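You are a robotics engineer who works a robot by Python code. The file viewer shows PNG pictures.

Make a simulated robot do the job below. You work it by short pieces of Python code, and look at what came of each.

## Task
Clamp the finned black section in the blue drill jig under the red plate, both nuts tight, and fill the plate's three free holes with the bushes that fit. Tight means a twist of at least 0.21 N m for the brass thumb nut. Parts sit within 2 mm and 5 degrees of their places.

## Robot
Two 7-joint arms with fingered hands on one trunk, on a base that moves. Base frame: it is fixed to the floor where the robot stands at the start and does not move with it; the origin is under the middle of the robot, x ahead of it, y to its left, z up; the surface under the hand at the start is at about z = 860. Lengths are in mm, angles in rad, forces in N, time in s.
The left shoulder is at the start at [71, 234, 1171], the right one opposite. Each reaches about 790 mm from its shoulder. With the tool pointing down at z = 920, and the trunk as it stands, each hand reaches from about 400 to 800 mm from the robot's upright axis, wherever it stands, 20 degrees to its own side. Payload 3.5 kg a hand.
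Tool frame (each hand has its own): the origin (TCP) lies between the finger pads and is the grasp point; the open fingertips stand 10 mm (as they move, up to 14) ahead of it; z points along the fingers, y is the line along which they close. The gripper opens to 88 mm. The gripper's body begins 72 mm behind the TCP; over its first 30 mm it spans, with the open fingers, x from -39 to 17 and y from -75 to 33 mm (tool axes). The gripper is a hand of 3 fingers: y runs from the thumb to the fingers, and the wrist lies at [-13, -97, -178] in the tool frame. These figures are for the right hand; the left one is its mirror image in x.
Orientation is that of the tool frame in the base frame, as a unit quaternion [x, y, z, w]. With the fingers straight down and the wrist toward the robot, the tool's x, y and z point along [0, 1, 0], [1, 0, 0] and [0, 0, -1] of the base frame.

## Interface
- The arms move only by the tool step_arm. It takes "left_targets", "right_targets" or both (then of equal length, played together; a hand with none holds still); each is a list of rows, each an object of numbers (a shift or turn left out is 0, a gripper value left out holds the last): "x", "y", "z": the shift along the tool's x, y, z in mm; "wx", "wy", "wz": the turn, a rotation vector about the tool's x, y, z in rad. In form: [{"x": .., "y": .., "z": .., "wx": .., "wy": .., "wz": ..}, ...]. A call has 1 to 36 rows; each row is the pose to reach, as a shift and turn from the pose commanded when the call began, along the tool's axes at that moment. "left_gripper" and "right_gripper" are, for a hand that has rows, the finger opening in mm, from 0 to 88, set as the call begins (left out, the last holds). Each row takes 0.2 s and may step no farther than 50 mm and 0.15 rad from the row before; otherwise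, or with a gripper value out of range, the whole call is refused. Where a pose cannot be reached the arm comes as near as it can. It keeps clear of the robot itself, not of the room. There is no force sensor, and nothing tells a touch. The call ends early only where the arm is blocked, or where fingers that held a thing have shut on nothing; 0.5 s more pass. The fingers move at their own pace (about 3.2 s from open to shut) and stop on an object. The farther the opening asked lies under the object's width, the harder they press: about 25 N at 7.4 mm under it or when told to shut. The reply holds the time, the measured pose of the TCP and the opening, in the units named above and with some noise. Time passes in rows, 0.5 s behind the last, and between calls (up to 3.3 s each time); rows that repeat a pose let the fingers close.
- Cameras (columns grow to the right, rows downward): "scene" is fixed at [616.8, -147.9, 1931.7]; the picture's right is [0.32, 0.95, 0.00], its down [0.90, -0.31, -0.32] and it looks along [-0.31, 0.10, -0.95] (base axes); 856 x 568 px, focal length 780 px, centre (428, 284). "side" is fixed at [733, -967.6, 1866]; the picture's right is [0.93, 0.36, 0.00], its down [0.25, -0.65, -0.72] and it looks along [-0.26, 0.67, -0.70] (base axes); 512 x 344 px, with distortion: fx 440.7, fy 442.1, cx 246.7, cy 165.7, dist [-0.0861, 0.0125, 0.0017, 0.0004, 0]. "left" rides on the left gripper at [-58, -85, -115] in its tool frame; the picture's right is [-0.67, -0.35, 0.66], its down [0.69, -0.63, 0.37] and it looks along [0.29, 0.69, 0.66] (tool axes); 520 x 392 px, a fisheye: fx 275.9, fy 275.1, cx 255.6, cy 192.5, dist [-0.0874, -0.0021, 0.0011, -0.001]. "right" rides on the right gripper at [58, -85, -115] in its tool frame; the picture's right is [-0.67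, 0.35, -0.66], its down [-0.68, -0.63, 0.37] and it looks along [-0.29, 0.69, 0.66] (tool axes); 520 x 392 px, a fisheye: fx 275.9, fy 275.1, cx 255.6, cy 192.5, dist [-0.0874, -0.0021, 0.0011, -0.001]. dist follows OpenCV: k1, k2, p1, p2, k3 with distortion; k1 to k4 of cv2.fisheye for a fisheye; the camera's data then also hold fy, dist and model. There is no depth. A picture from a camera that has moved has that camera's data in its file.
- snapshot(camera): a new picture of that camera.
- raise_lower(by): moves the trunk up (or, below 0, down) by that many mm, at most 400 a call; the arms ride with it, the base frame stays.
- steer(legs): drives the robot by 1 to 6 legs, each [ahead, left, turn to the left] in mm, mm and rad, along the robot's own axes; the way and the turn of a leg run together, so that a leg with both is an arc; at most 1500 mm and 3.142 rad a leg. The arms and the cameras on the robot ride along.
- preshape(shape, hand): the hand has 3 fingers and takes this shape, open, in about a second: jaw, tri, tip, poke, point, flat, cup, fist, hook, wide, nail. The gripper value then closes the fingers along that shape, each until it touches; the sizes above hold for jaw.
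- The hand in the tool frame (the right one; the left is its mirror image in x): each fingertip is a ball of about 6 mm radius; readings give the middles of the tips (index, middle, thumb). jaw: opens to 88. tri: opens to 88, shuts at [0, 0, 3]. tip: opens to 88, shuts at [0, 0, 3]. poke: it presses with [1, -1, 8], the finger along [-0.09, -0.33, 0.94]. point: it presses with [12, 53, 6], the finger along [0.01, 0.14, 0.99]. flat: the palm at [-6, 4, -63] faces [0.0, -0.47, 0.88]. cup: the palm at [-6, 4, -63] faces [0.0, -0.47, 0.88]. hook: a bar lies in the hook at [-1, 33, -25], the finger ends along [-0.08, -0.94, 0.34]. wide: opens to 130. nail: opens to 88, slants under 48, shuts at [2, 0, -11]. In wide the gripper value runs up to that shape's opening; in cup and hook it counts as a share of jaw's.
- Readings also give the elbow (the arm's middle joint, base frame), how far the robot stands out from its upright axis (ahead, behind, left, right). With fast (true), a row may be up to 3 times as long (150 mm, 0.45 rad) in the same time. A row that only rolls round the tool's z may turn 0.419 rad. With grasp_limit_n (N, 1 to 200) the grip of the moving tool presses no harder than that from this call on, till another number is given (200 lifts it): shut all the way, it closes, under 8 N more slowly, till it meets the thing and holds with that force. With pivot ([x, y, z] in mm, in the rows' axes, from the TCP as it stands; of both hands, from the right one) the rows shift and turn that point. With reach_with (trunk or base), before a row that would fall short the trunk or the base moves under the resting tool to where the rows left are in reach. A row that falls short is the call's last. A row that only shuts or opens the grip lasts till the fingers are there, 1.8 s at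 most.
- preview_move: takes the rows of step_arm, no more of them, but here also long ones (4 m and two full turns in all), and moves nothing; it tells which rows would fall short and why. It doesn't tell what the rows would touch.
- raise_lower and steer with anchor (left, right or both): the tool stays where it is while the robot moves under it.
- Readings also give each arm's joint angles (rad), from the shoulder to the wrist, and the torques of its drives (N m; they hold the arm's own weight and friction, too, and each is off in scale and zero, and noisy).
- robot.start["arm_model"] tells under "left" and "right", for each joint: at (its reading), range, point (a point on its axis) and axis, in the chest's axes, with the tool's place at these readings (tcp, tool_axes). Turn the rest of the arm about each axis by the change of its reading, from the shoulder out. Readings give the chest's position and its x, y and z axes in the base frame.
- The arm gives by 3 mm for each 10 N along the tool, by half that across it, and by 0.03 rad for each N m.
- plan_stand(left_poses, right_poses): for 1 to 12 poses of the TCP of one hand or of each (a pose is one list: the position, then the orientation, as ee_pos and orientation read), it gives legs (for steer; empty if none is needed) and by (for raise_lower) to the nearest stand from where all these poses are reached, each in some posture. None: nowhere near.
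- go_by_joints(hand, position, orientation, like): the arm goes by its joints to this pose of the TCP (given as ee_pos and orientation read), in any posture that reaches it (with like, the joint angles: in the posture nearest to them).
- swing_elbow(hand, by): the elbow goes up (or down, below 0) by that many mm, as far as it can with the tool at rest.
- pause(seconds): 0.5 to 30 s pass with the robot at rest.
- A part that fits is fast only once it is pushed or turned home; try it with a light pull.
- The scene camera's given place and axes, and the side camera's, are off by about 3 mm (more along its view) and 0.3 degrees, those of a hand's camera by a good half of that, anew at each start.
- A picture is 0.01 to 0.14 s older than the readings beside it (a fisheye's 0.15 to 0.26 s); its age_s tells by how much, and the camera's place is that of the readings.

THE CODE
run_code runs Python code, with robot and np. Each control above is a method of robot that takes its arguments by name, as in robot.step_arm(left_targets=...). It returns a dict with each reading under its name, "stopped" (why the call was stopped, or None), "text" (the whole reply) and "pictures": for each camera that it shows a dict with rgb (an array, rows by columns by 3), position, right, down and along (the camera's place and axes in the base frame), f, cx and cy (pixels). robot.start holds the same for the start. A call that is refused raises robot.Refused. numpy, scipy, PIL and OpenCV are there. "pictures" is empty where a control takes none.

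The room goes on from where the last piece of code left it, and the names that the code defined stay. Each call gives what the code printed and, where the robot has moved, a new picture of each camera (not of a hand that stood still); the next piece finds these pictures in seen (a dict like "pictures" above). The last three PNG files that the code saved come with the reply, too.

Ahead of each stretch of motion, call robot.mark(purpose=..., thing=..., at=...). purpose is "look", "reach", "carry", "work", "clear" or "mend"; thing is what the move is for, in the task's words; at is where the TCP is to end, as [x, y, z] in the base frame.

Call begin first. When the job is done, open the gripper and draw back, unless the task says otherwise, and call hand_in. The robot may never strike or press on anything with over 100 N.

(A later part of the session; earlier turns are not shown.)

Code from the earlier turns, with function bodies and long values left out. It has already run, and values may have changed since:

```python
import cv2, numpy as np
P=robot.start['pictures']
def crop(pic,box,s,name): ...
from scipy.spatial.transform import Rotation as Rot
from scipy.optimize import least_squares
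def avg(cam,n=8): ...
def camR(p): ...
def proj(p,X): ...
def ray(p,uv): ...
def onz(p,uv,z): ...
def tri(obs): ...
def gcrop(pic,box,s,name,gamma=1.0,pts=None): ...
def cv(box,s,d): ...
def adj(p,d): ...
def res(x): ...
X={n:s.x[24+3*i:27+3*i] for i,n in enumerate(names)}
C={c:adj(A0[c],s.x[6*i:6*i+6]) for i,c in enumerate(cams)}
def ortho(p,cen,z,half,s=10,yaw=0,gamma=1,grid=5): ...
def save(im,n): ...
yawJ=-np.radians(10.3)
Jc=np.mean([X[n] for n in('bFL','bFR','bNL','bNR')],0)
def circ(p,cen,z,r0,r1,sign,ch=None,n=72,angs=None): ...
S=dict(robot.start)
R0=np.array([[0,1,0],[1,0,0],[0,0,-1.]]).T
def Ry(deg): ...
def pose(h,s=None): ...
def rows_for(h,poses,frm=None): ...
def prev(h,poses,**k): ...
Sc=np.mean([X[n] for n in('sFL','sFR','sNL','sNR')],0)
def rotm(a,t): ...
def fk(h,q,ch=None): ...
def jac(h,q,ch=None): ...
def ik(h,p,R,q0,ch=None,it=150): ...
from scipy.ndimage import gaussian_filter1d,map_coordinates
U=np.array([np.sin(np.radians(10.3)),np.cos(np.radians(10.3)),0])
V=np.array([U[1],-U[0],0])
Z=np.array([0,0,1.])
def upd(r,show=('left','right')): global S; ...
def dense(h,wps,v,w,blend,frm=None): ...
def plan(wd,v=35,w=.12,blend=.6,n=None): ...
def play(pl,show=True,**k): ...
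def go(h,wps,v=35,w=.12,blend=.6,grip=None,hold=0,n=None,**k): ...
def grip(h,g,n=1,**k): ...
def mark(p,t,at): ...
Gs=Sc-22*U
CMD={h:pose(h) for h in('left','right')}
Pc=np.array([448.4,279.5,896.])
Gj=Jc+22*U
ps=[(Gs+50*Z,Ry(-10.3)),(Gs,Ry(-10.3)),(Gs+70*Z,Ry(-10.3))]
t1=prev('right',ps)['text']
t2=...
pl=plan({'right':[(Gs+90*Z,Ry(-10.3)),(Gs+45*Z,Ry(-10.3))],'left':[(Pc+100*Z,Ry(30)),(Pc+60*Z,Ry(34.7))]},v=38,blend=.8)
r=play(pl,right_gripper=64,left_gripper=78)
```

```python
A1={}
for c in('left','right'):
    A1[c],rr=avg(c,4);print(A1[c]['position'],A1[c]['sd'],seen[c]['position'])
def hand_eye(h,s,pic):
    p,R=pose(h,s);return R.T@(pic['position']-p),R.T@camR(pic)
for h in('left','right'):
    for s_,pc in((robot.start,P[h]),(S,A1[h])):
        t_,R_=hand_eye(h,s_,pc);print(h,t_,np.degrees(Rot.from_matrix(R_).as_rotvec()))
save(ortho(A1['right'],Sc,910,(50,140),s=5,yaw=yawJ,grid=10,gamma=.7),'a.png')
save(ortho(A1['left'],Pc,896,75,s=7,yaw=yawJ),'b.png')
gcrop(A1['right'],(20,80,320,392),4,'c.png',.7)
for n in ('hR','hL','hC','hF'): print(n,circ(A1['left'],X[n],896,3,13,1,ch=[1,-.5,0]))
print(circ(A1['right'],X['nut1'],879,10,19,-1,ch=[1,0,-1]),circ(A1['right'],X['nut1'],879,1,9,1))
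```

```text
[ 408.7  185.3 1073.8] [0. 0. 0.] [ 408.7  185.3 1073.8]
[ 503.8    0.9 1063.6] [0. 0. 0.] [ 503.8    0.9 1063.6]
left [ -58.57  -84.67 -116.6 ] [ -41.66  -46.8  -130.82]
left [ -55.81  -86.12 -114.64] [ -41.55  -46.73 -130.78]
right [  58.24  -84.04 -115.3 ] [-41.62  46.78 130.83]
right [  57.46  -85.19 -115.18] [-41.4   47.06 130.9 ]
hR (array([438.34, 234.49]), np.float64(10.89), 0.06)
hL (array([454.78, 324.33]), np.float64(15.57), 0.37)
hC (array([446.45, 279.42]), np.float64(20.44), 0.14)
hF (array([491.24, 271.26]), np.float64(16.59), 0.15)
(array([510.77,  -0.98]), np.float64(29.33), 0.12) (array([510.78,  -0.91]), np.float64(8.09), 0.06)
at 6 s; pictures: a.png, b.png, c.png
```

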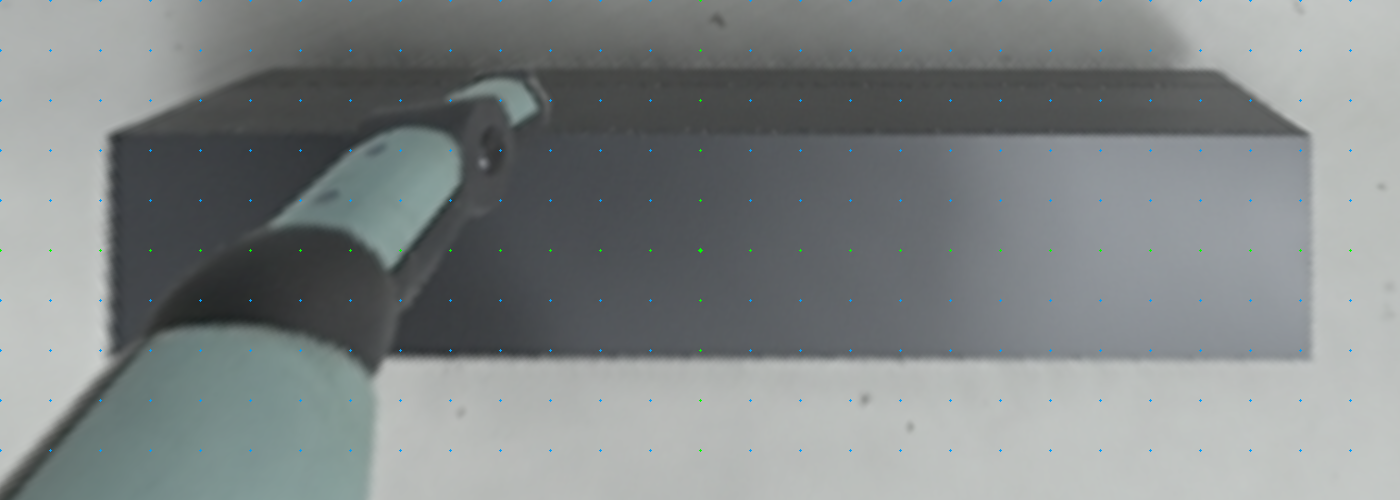

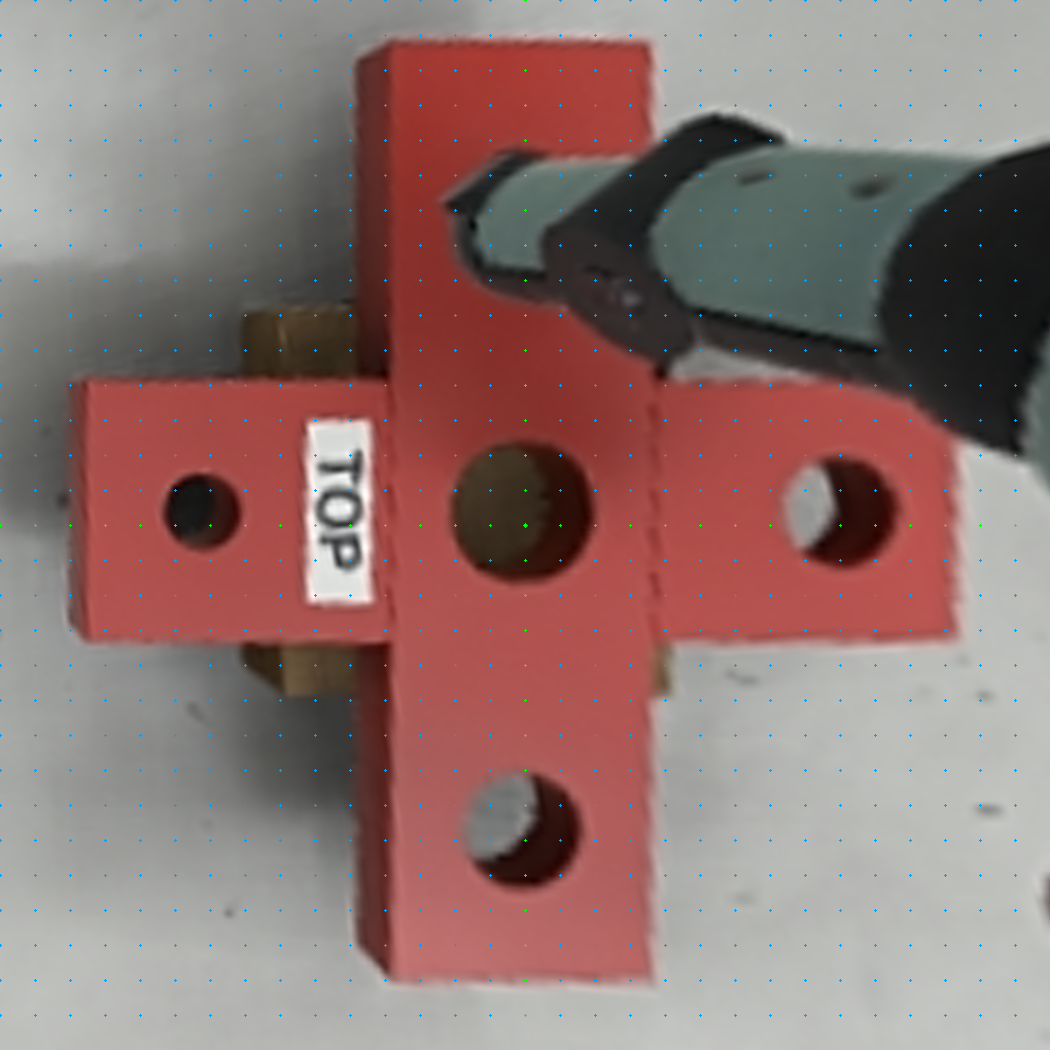

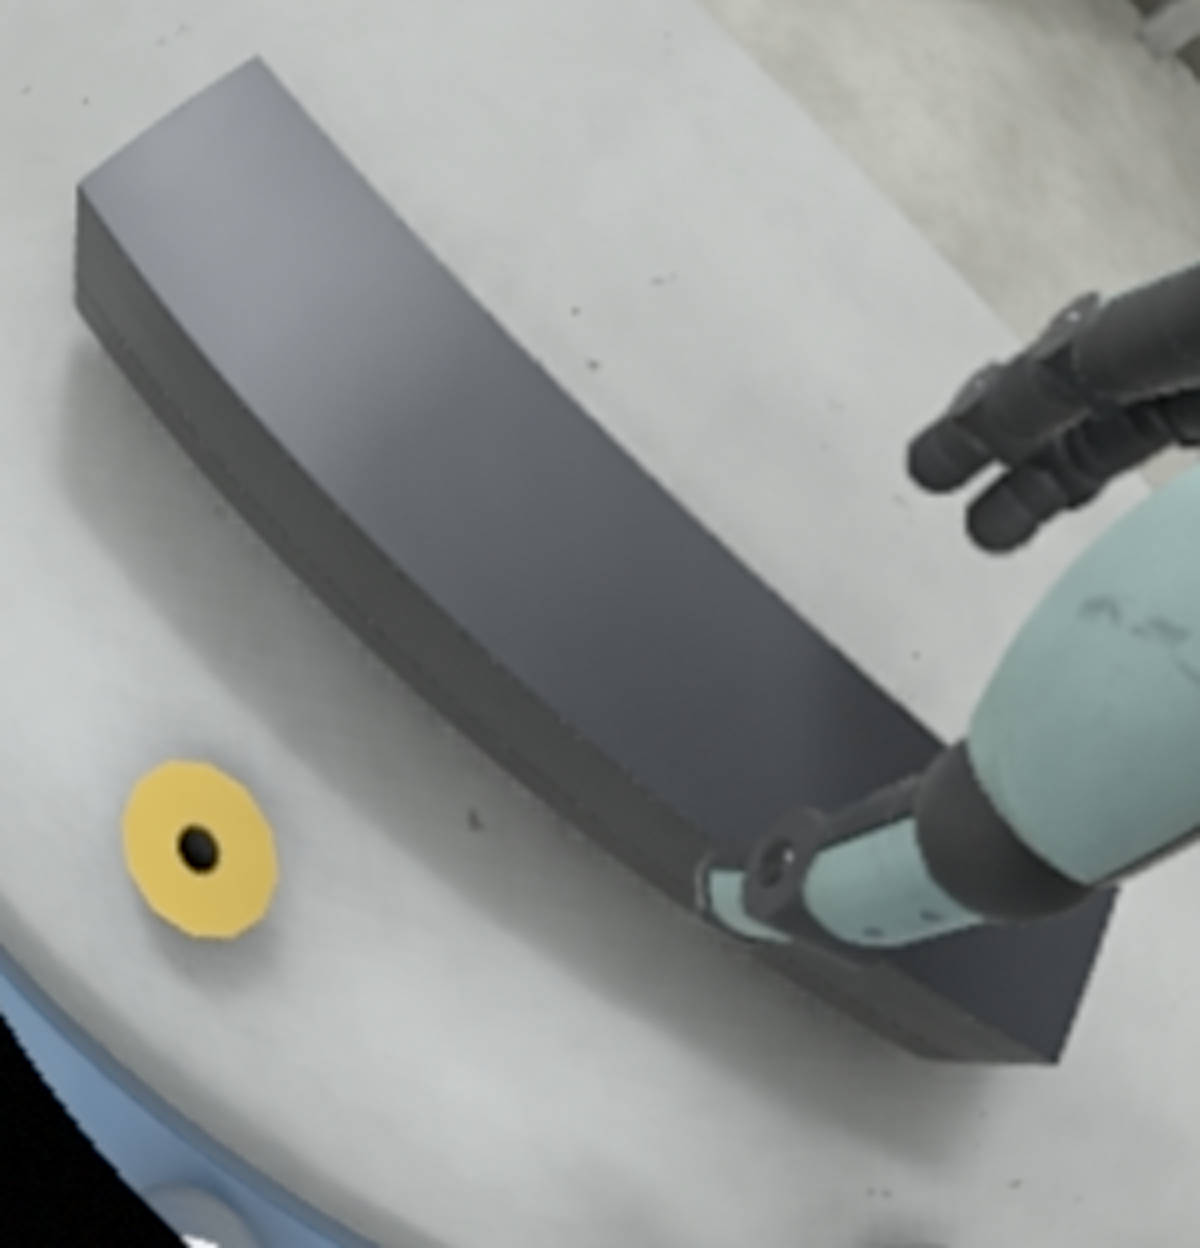

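```python
HE={}
for h in('left','right'):
    Rm=Rot.from_matrix([hand_eye(h,robot.start,P[h])[1],hand_eye(h,S,A1[h])[1]]).mean().as_matrix()
    HE[h]=(np.array([58. if h=='right' else -58.,-85,-115]),Rm)
HS={'left':[hand_eye('left',robot.start,P['left']),hand_eye('left',S,A1['left'])],'right':[hand_eye('right',robot.start,P['right']),hand_eye('right',S,A1['right'])]}
def tcp_of(h,pic):
    R=camR(pic)@HE[h][1].T;return pic['position']-R@HE[h][0],R
def ballpts(pic,c,r=6,n=40):
    d=c-pic['position'];d/=np.linalg.norm(d);a=np.cross(d,[0,0,1]);a/=np.linalg.norm(a);b=np.cross(d,a)
    th=np.linspace(0,2*np.pi,n);return proj(pic,c+r*(np.outer(np.cos(th),a)+np.outer(np.sin(th),b)))
for h,box,nm in(('right',(180,160,310,330),'a.png'),('left',(205,165,335,335),'b.png')):
    p,R=tcp_of(h,A1[h]);print(p)
    pts=np.vstack([ballpts(A1[h],p+R@np.array(t)) for t in S[h+'_fingertips']])
    gcrop(A1[h],box,7,nm,.6,pts)
```

```text
[577.32 -71.36 948.77]
[446.06 280.76 958.45]
at 6 s; pictures: a.png, b.png
```

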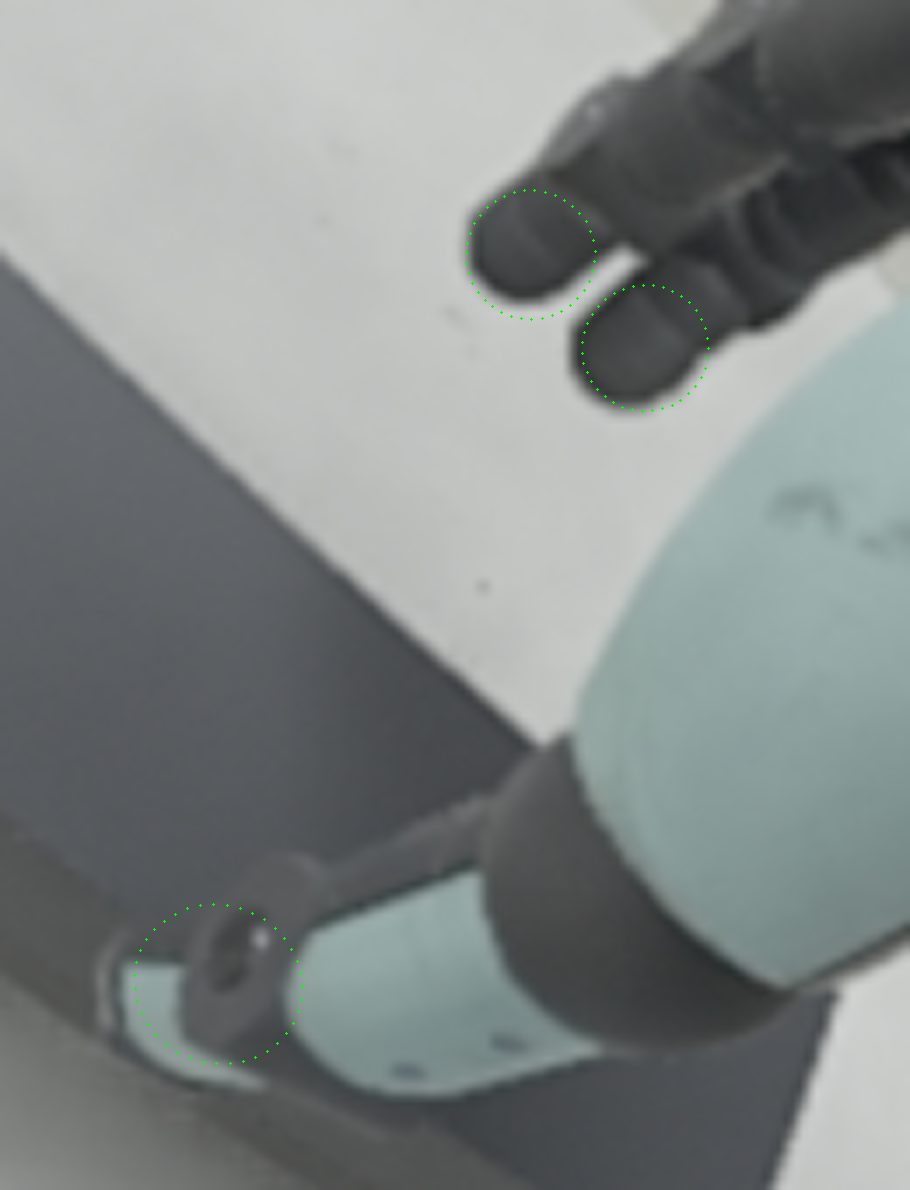

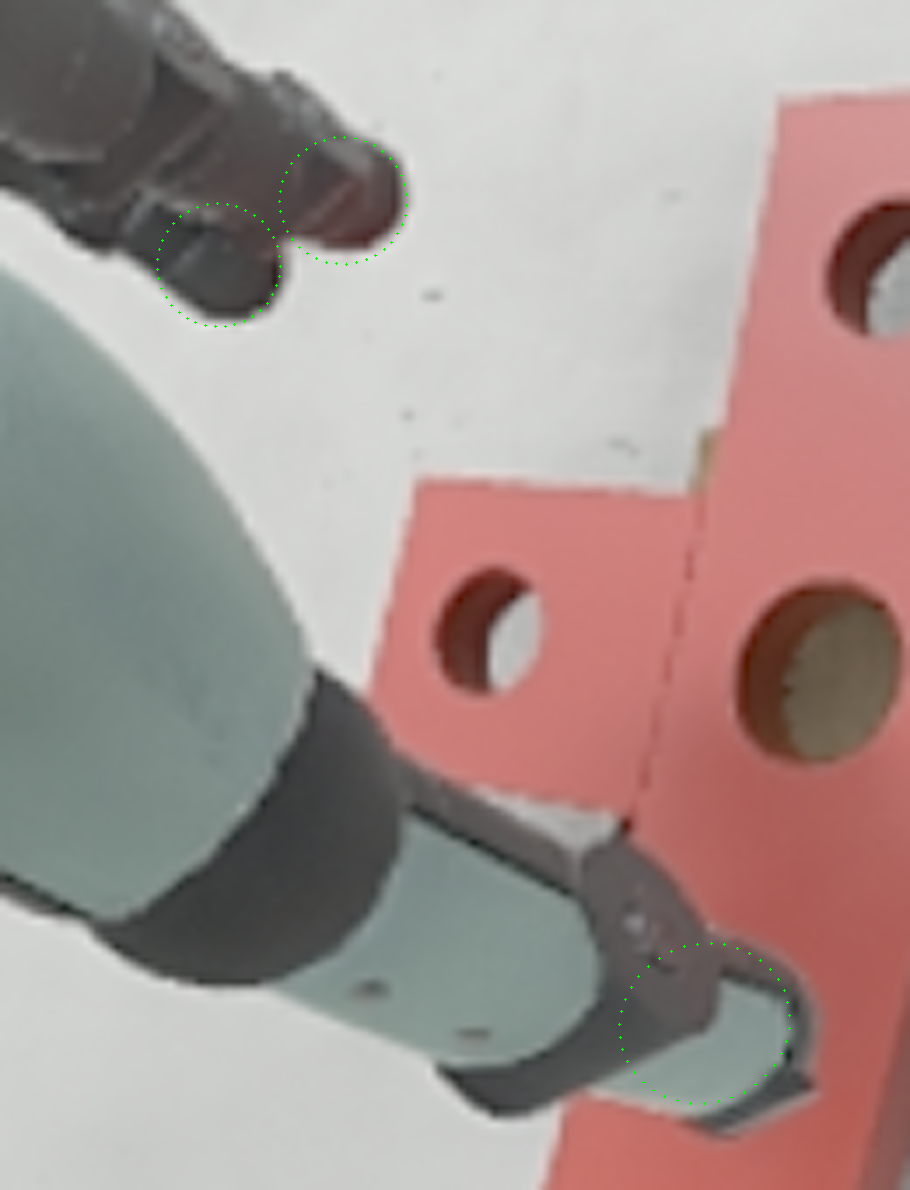

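```python
def rebase(h,p=None,rv=None):
    pp,R=CMD[h]
    if rv is not None:R=Rot.from_rotvec(np.radians(rv)).as_matrix()@R
    CMD[h]=(np.array(p,float) if p is not None else pp,R)
rebase('right',Sc-24.8*U+2*V+37.8*Z,[-.12,-.05,.03])
rebase('left',None,[-.2,-.2,0])
mark('reach','finned black section',Gs)
go('right',[(Gs,Ry(-10.3))],v=18,blend=.5)
r=grip('right',0,1)
```

```text
t 7.1 right [576.4 -66.6 900.1] err [-0.65  2.96  0.1 ] rot err deg [-0.16  0.01  0.07] open 65.7 q [1.077, 0.443, -1.15, 1.318, 0.927, -1.504, 1.78] tq [10.98, 3.98, 5.29, 2.12, -0.37, -0.05, 0.05]
t 9.0 right [576.5 -66.5 900.1] err [-0.55  3.06  0.1 ] rot err deg [-0.16  0.01  0.07] open 35.4 q [1.077, 0.443, -1.15, 1.318, 0.925, -1.504, 1.78] tq [11.65, 4.35, 5.19, 1.98, -0.34, -0.12, 0.03]
[[3.9, 26.3, 4.2], [-8.6, 25.9, 2.9], [0.4, -24.4, 2.8]]
at 9 s; pictures: scene, right, side
```

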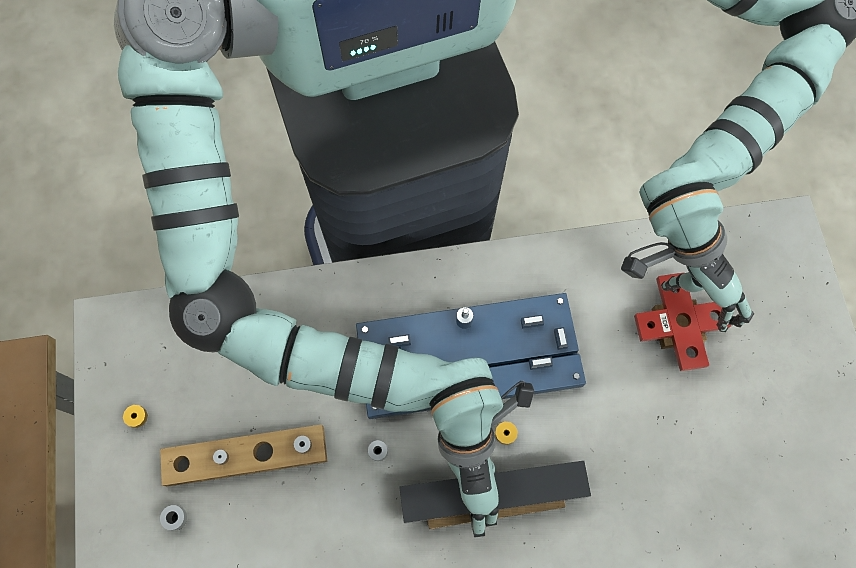

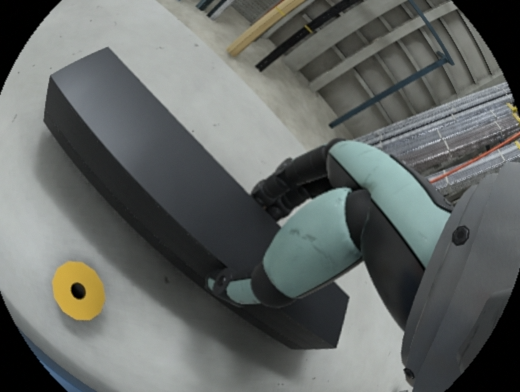

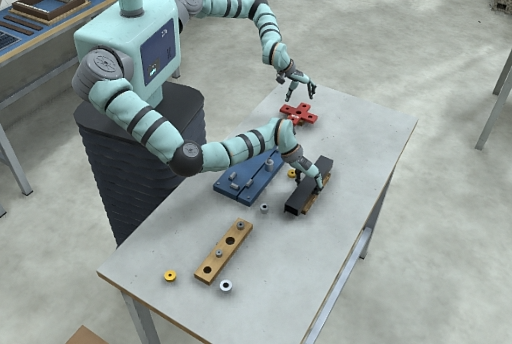

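```python
B={c:avg(c,4)[0] for c in('right','scene','side','left')}
p,R=tcp_of('right',B['right']);print(p,tcp_of('left',B['left'])[0],S['left_ee_pos'])
pts=np.vstack([ballpts(B['right'],p+R@np.array(t)) for t in S['right_fingertips']])
gcrop(B['right'],(170,150,370,360),5,'a.png',.5,pts)
save(np.vstack([ortho(B['right'],Sc,910,(50,140),s=5,yaw=yawJ,grid=10,gamma=.7),ortho({**C['scene'],'f32':B['scene']['f32']},Sc,910,(50,140),s=5,yaw=yawJ,grid=10,gamma=.7)]),'b.png')
gcrop(B['side'],(270,145,345,225),14,'c.png',0.55)
```

```text
[576.4  -67.   901.68] [446.16 280.73 958.32] [448.3, 279.7, 958.7]
at 9 s; pictures: a.png, b.png, c.png
```

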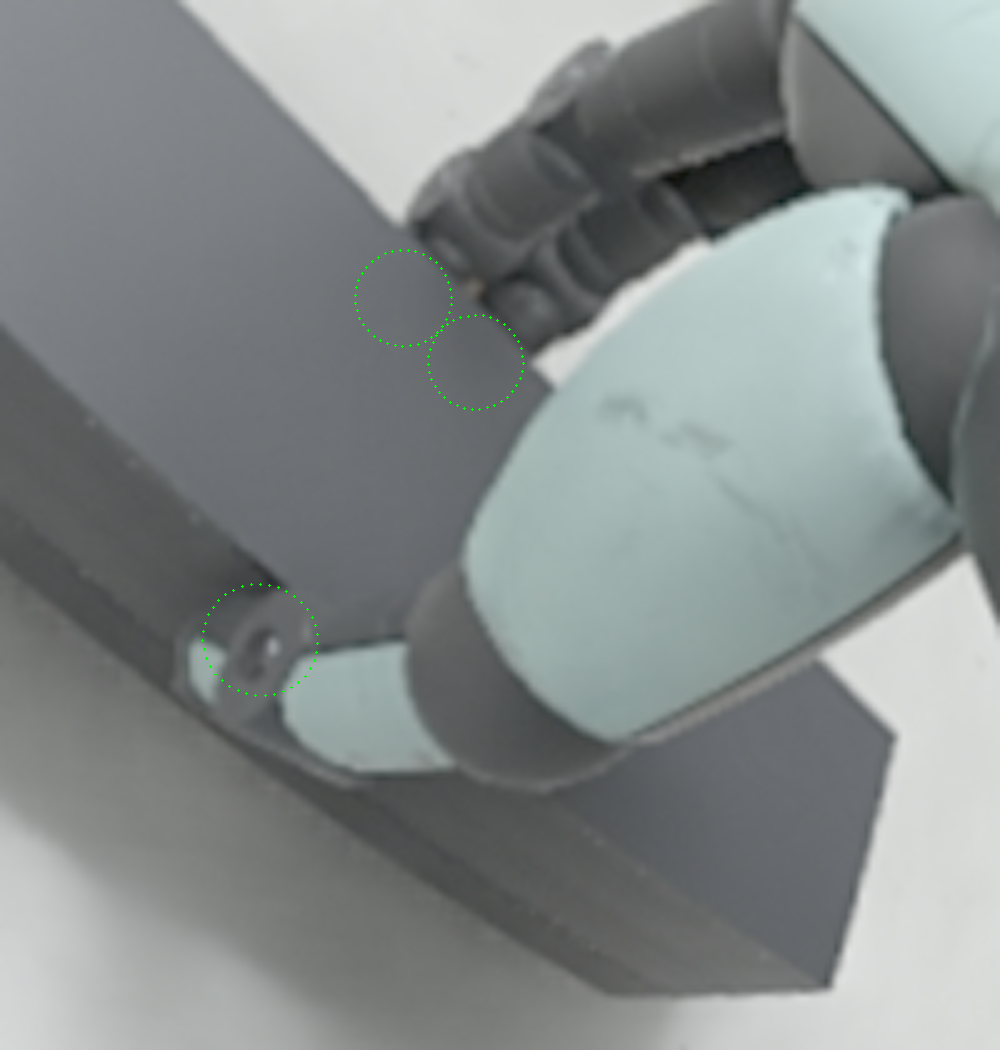

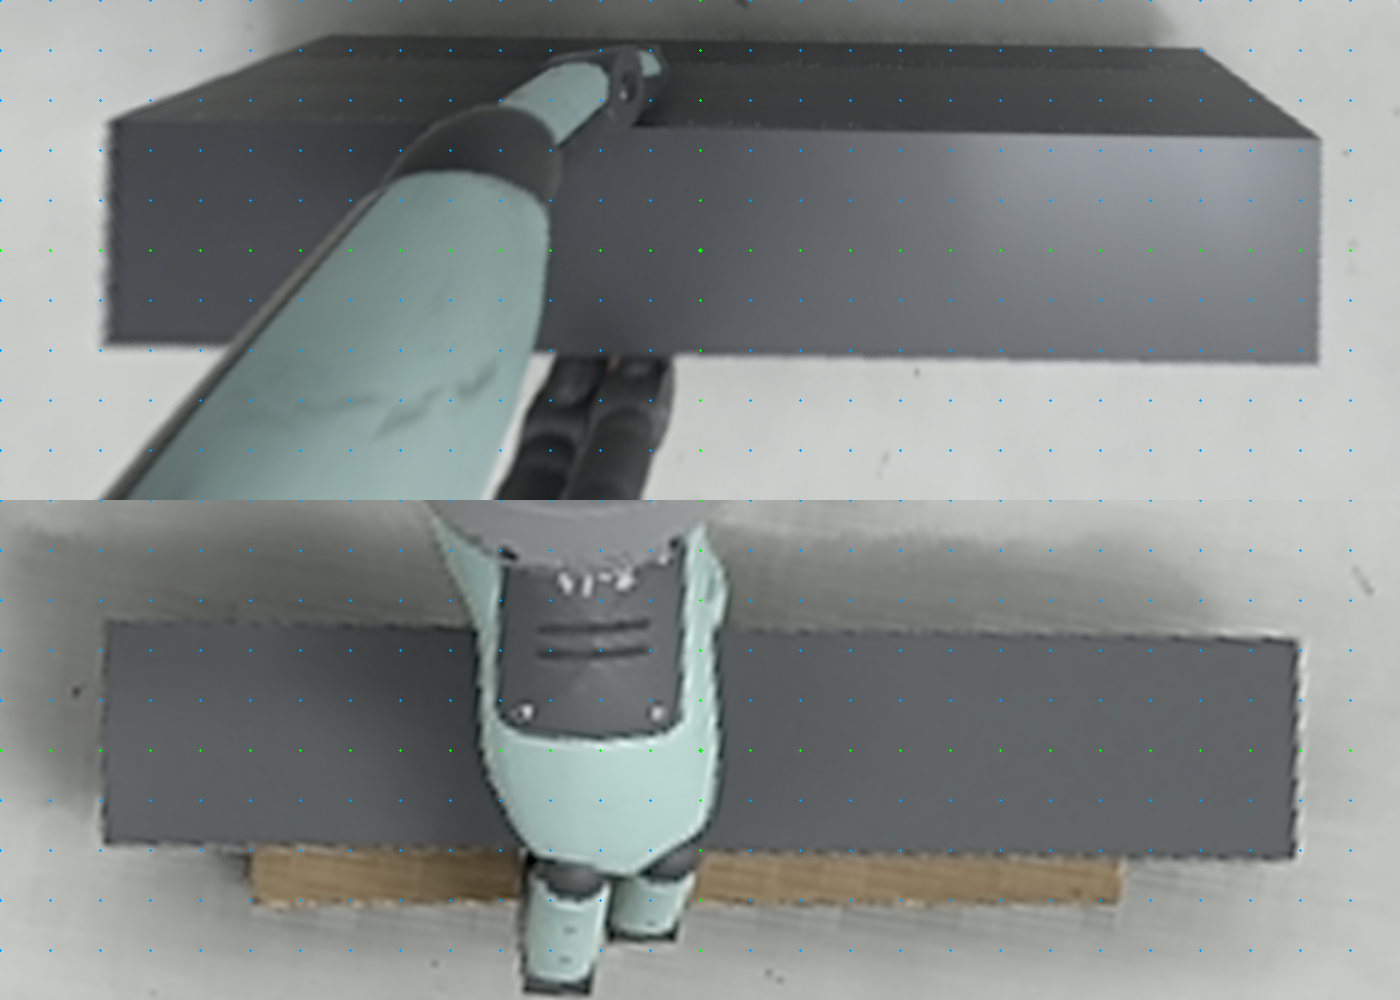

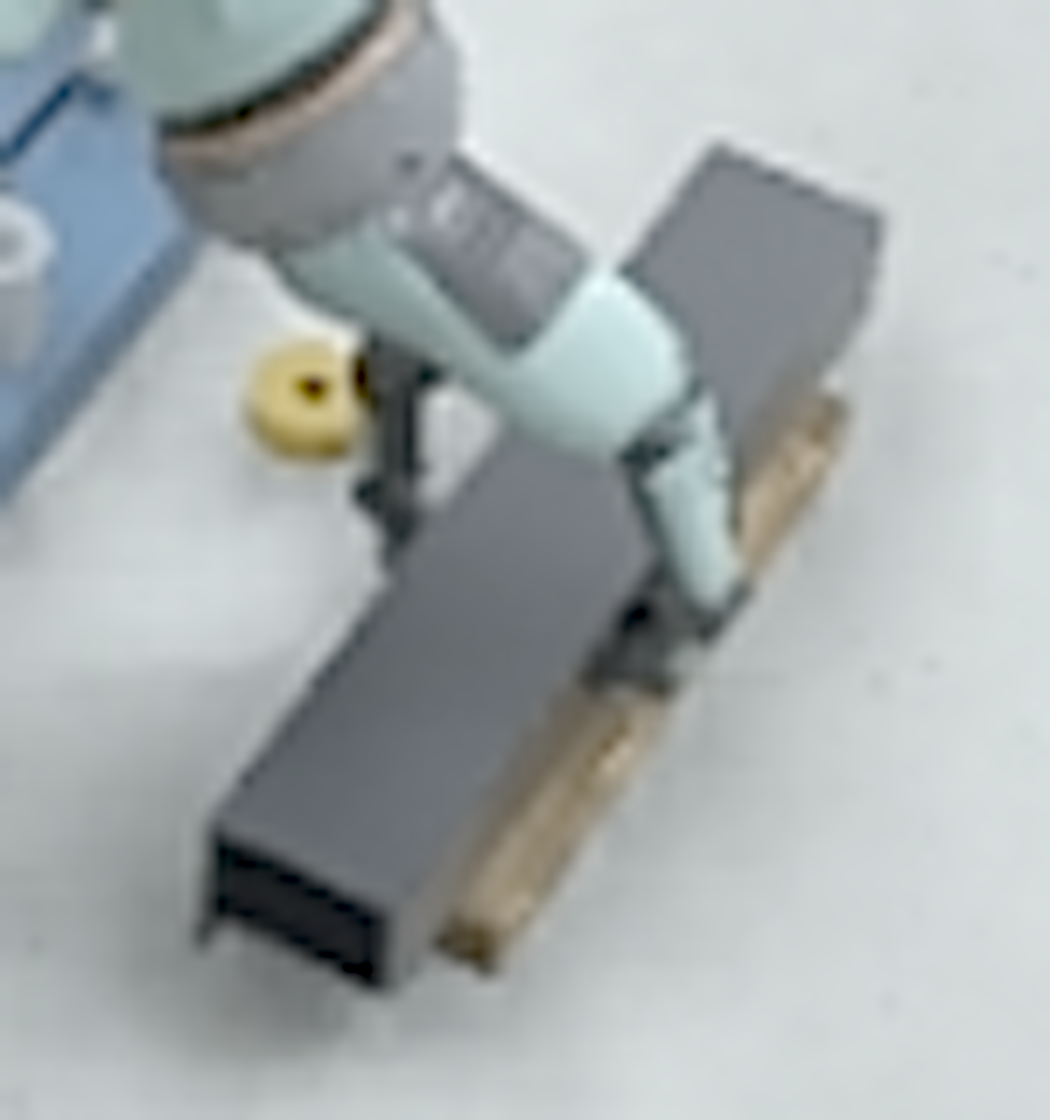

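```python
mark('carry','finned black section',Gj)
go('right',[(Gs+15*Z,Ry(-10.3),10),(Gs+50*Z,Ry(-10.3))],v=22,blend=.5)
B2={c:avg(c,4)[0] for c in('right','side')}
print(S['right_fingertips'])
gcrop(B2['side'],(270,135,345,215),12,'c.png',0.55)
```

```text
t 10.6 right [576.3 -66.5 951.1] err [-0.75  3.06  1.1 ] rot err deg [-0.16  0.01  0.07] open 34.0 q [1.138, 0.492, -1.107, 1.415, 1.045, -1.639, 1.815] tq [12.52, 4.76, 6.35, 1.8, -0.46, -0.08, 0.04]
[[4.1, 25.8, 4.3], [-8.6, 25.9, 2.9], [1.0, -26.0, 3.7]]
at 11 s; pictures: scene, right, side, c.png
```

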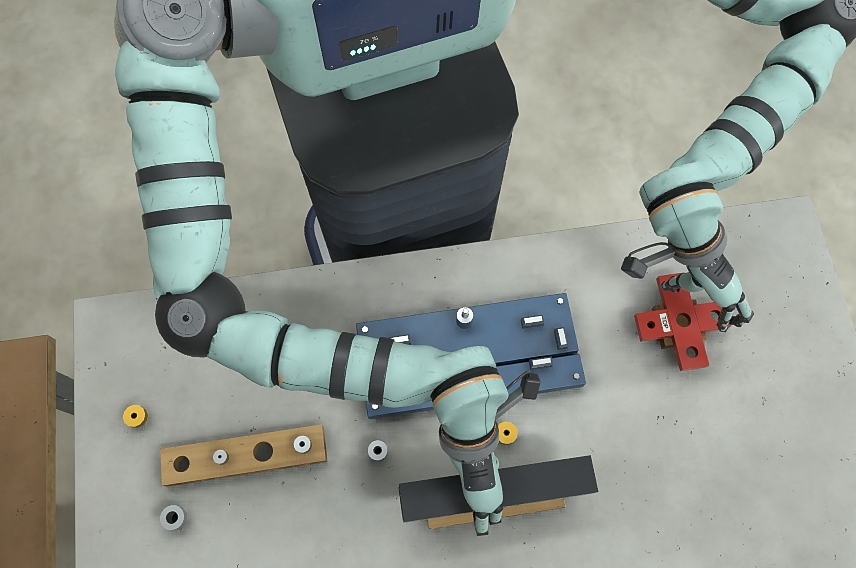

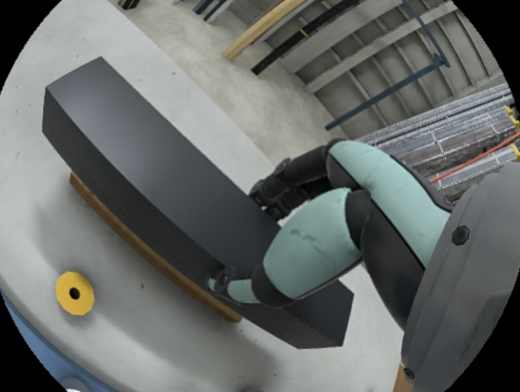

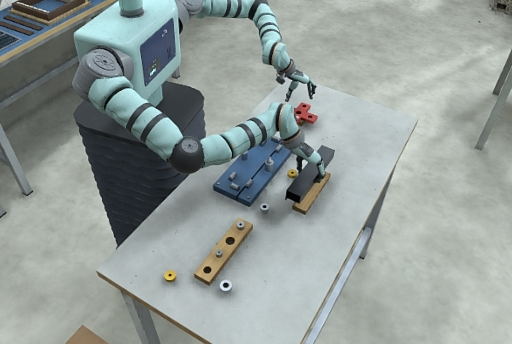

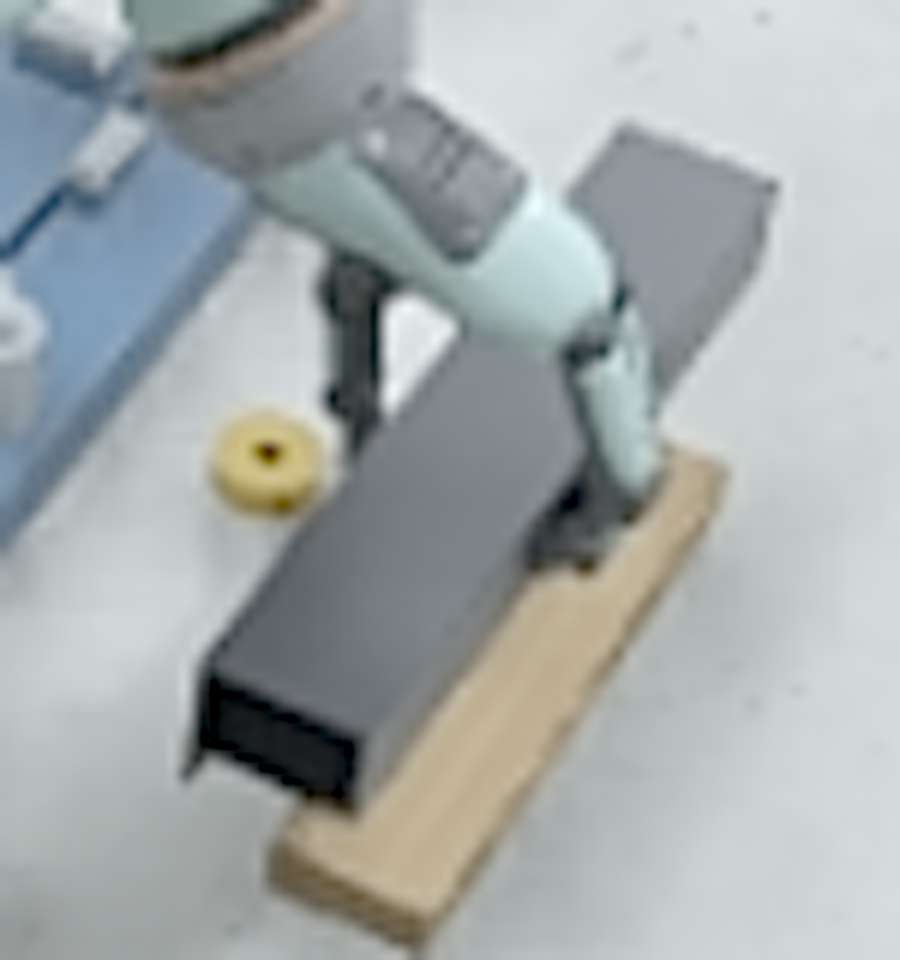

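```python
def seg(a,b,n=12,m=.06):
    a=np.array(a,float);b=np.array(b,float);t=np.linspace(m,1-m,n)[:,None];d=(b-a)/np.linalg.norm(b-a)
    return np.hstack([a+t*(b-a),np.tile(d,(n,1))])
def arc(c,r,a0=0,a1=360,n=24):
    th=np.radians(np.linspace(a0,a1,n,endpoint=(a1-a0)<360))
    return np.stack([c[0]+r*np.cos(th),c[1]+r*np.sin(th),np.full(n,c[2],float),-np.sin(th),np.cos(th),0*th],1)
def edges(pic,Pw,Tw,rng):
    uv=proj(pic,Pw);t=proj(pic,Pw+.1*Tw)-uv;t/=np.linalg.norm(t,axis=1)[:,None];nn=np.stack([-t[:,1],t[:,0]],1)
    ss=np.arange(-rng-1,rng+1.01,.1);q=uv[:,None]+ss[None,:,None]*nn[:,None]-.5
    src=pic['f32'] if 'f32' in pic else pic['rgb'].astype(np.float32)
    g=0
    for c in range(3):
        v=np.mean([map_coordinates(src[...,c],[q[...,1]+o*t[:,1:2],q[...,0]+o*t[:,0:1]],order=1,mode='nearest') for o in(-.7,0,.7)],0)
        g=g+gaussian_filter1d(v,6,axis=1,order=1)**2
    g=np.sqrt(g)[:,10:-10]*10;ss=ss[10:-10]
    k=(g*np.exp(-.5*(ss/(rng*1.2))**2)).argmax(1);st=g[np.arange(len(k)),k]
    ok=(k>0)&(k<len(ss)-1)&(st>4)&(uv[:,0]>2)&(uv[:,1]>2)&(uv[:,0]<src.shape[1]-2)&(uv[:,1]<src.shape[0]-2)
    if pic.get('model')=='fisheye': ok&=np.hypot(uv[:,0]-260,uv[:,1]-196)<275
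    return uv+ss[k][:,None]*nn,nn,ok
def efit(pics,fn,x0,sig,rngs=(5,3,2,1.5),maskf=None):
    x=np.array(x0,float);x0=x.copy();sig=np.array(sig,float)
    for rng in rngs:
        E=[]
        for (pc,M) in fn(x):
            e,nn,ok=edges(pc,M[:,:3],M[:,3:],rng)
            if maskf: ok&=maskf(proj(pc,M[:,:3]))
            E.append((e,nn,ok))
        def rs(x): return np.concatenate([(((proj(pc,M[:,:3])-e)*nn).sum(1)[ok])/.3 for (pc,M),(e,nn,ok) in zip(fn(x),E)]+[(x-x0)/sig])
        s=least_squares(rs,x,loss='cauchy' if rng<3 else 'soft_l1',x_scale=sig);x=s.x
    rr=s.fun[:-len(x)]*.3;sd=np.sqrt(np.diag(np.linalg.pinv(s.jac.T@s.jac)))
    print('n',len(rr),'med res',round(np.median(abs(rr)),2),'x',x,'sd',sd)
    return x
def xf(M,p,R): return np.hstack([M[:,:3]@R.T+p,M[:,3:]@R.T])
def rv(d): return Rot.from_rotvec(np.radians(d)).as_matrix()
RJ=rv([0,0,-10.3])
def sec_model(W=44.5,L=238.5,F=40):
    w,l=W/2,L/2
    return np.vstack([seg((-w,l,0),(w,l,0)),seg((-w,-l,0),(w,-l,0)),seg((w,10,0),(w,l,0),20),seg((w,-l,0),(w,-100,0),6),seg((-w,10,0),(-w,l,0),20),
      seg((-w,10,-F),(-w,l,-F),20),seg((-w,-l,-F),(-w,-60,-F)),seg((-w,l,0),(-w,l,-F),8),seg((-w,-l,0),(-w,-l,-F),8)])
x=efit(None,lambda x:[(A1['right'],xf(sec_model(W=x[7],F=x[6]),Sc+x[:3],rv(x[3:6])@RJ))],[0,0,0,0,0,0,40,44.5],[5,5,5,1,1,1,3,1])
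def sec_in_tool(pic,x0,rngs=(10,7,5,3,2,1.5)):
    p,R=tcp_of('right',pic);Rb=R@R0.T
    fn=lambda x:[(pic,xf(sec_model(),p+Rb@x[:3],Rb@rv(x[3:6])))]
    x=efit(None,fn,x0,[10,10,10,10,10,10],rngs);return x,proj(pic,fn(x)[0][1][:,:3])
xa,_=sec_in_tool(B['right'],[0,22,10,0,0,0])
xb,pts=sec_in_tool(B2['right'],[0,22,10,-2,0,0])
gcrop(B2['right'],(20,40,380,370),3,'a.png',.6,pts)
```

```text
n 114 med res 0.01 x [-1.2   2.09  1.66  0.32 -0.1  -0.03 41.73 44.34] sd [0.19 0.33 0.16 0.23 0.2  0.09 0.45 0.16]
n 118 med res 0.1 x [-2.19 21.97 10.57  0.48  0.64 -0.76] sd [0.06 0.18 0.07 0.08 0.07 0.06]
n 118 med res 0.1 x [-2.42 22.62  9.   -2.6   0.92 -0.08] sd [0.05 0.19 0.07 0.08 0.08 0.06]
at 11 s; pictures: a.png
```

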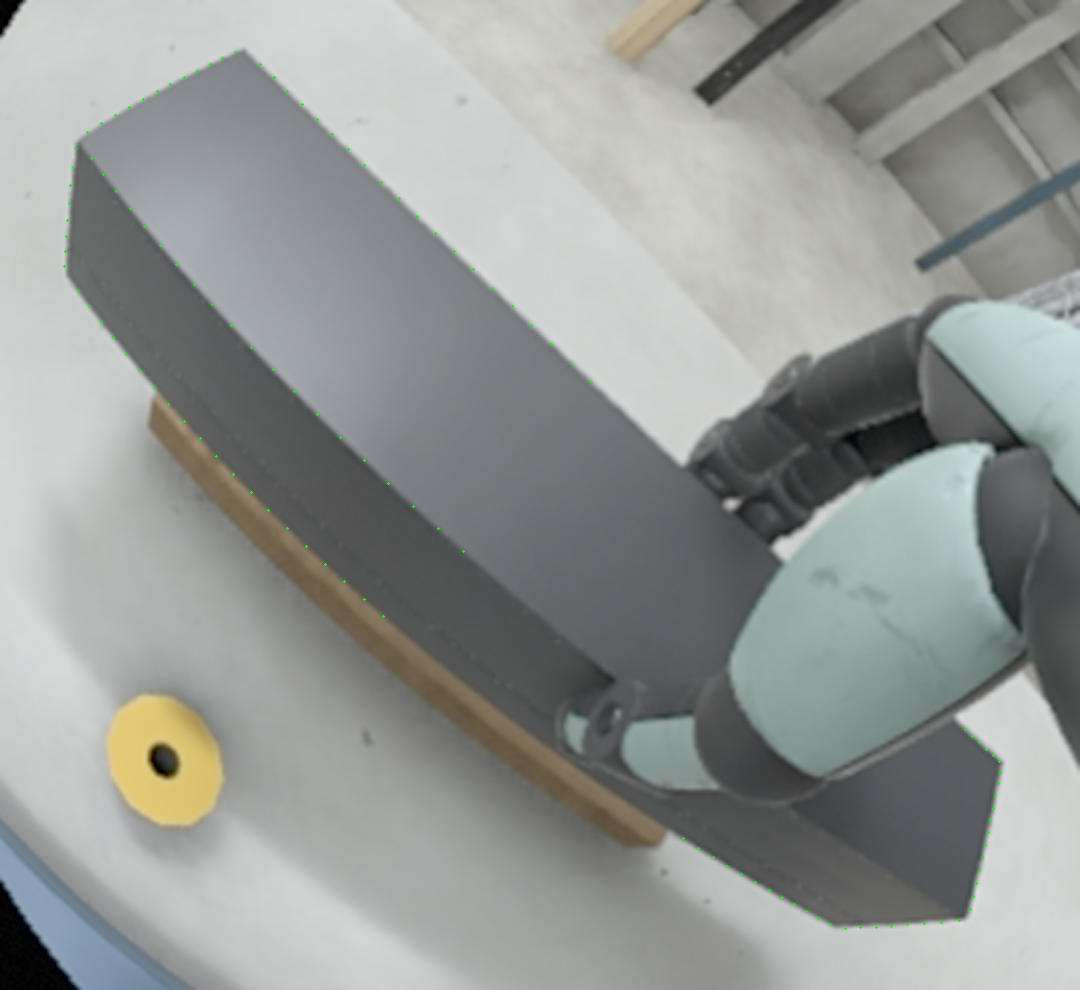

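```python
sec_model.__defaults__=(44.34,238.5,41.73)
xa,_=sec_in_tool(B['right'],xa,(3,2,1.5));xb,pts=sec_in_tool(B2['right'],xb,(3,2,1.5))
def tool_for(x,p,Robj):
    Rb=Robj@rv(x[3:6]).T;return np.array(p,float)-Rb@x[:3],Rb@R0
RS=rv([0,0,169.7])
pe,Re=tool_for(xb,[*Jc[:2],985],RS)
wps=[([555,-60,995],Ry(10)),([490,-40,1000],Ry(80)),([415,-5,995],Ry(150)),(pe,Re)]
pl=plan({'right':wps},v=25,w=.125,blend=1.0);print(len(pl['right']))
t=prev('right',pl['right'])['text'];print(t)
if 'every row' in t:
    r=play(pl)
    B3={c:avg(c,4)[0] for c in('right','scene','side')}
    xc,pts=sec_in_tool(B3['right'],xb)
    gcrop(B3['right'],(0,20,400,392),3,'a.png',.6,pts)
```

```text
n 118 med res 0.01 x [-1.97 22.78 10.38  0.11 -0.09 -0.98] sd [0.05 0.16 0.06 0.07 0.07 0.05]
n 118 med res 0.01 x [-2.26 23.36  8.81 -2.94  0.22 -0.25] sd [0.05 0.17 0.06 0.07 0.07 0.05]
31
right hand would fall short: row 30, 31 (row 30: the arm would meet the robot's body; short by 1.0 mm and 2.758 rad; another posture of the arm reaches the last pose; with reach_with the robot looks for a place from which the rows are in reach)
right fingertips at the last pose, as now bent (base frame): [[368.0, 11.0, 971.0], [371.0, 25.0, 971.0], [420.0, 7.0, 972.0]]
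at 11 s; pictures: scene, side
```

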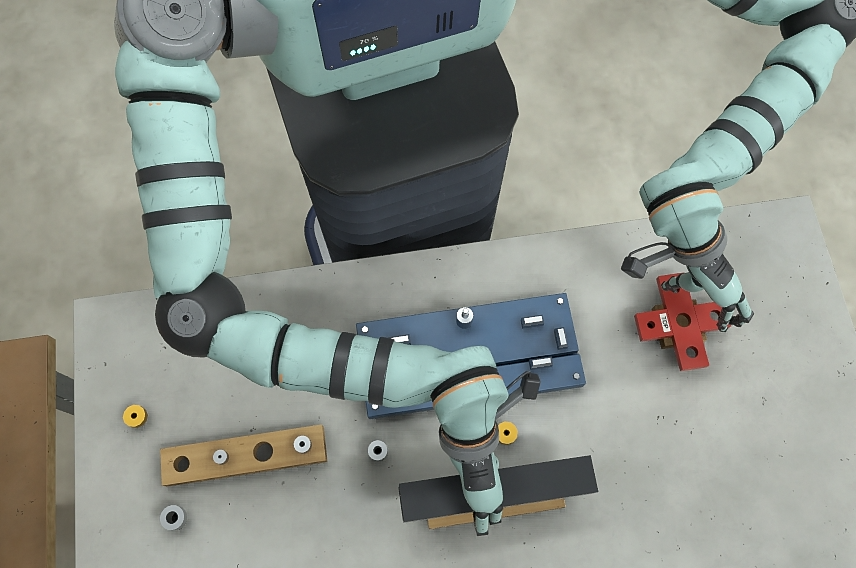

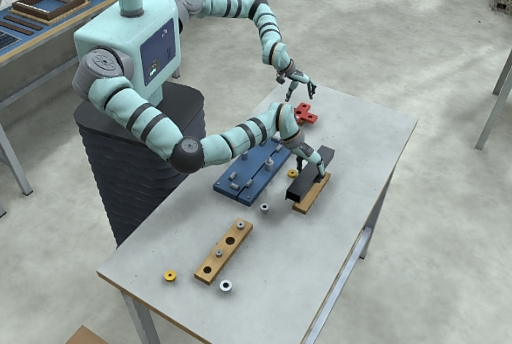

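```python
def rows_for(h,poses,frm=None):
    p0,Rr=frm or CMD[h];out=[];wp=np.zeros(3)
    for p,R in poses:
        d=Rr.T@(np.array(p,float)-p0);w=Rot.from_matrix(Rr.T@R).as_rotvec();n=np.linalg.norm(w)
        if n>1e-6:
            w2=w-2*np.pi*w/n
            if np.linalg.norm(w2-wp)<np.linalg.norm(w-wp): w=w2
        wp=w
        out.append(dict(x=float(d[0]),y=float(d[1]),z=float(d[2]),wx=float(w[0]),wy=float(w[1]),wz=float(w[2])))
    return out
pe,Re=tool_for(xb,[*Jc[:2],985],rv([0,0,168.7]))
wps=[([555,-60,995],Ry(10)),([490,-40,1000],Ry(80)),([415,-5,995],Ry(150)),(pe,Re)]
pl=plan({'right':wps},v=25,w=.125,blend=1.0);print(len(pl['right']))
t=prev('right',pl['right'])['text'];print(t)
if 'every row' in t:
    r=play(pl)
    B3={c:avg(c,4)[0] for c in('right','scene','side')}
    xc,pts=sec_in_tool(B3['right'],xb)
    gcrop(B3['right'],(0,20,400,392),3,'a.png',.6,pts)
```

```text
31
every row is in reach
right fingertips at the last pose, as now bent (base frame): [[369.0, 12.0, 971.0], [372.0, 25.0, 971.0], [421.0, 6.0, 972.0]]
t 16.8 right [393.8  11.3 975.5] err [-2.98  2.65  0.49] rot err deg [-0.33  0.17 -0.24] open 34.1 q [1.302, 0.281, -1.159, 1.15, 2.635, -2.199, -1.026] tq [12.46, 3.29, 5.51, 1.49, 0.52, 0.19, 0.09]
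n 116 med res 0.01 x [-2.31 23.58  8.56 -3.45  0.06 -0.62] sd [0.05 0.17 0.06 0.07 0.08 0.05]
at 17 s; pictures: scene, right, side, a.png
```

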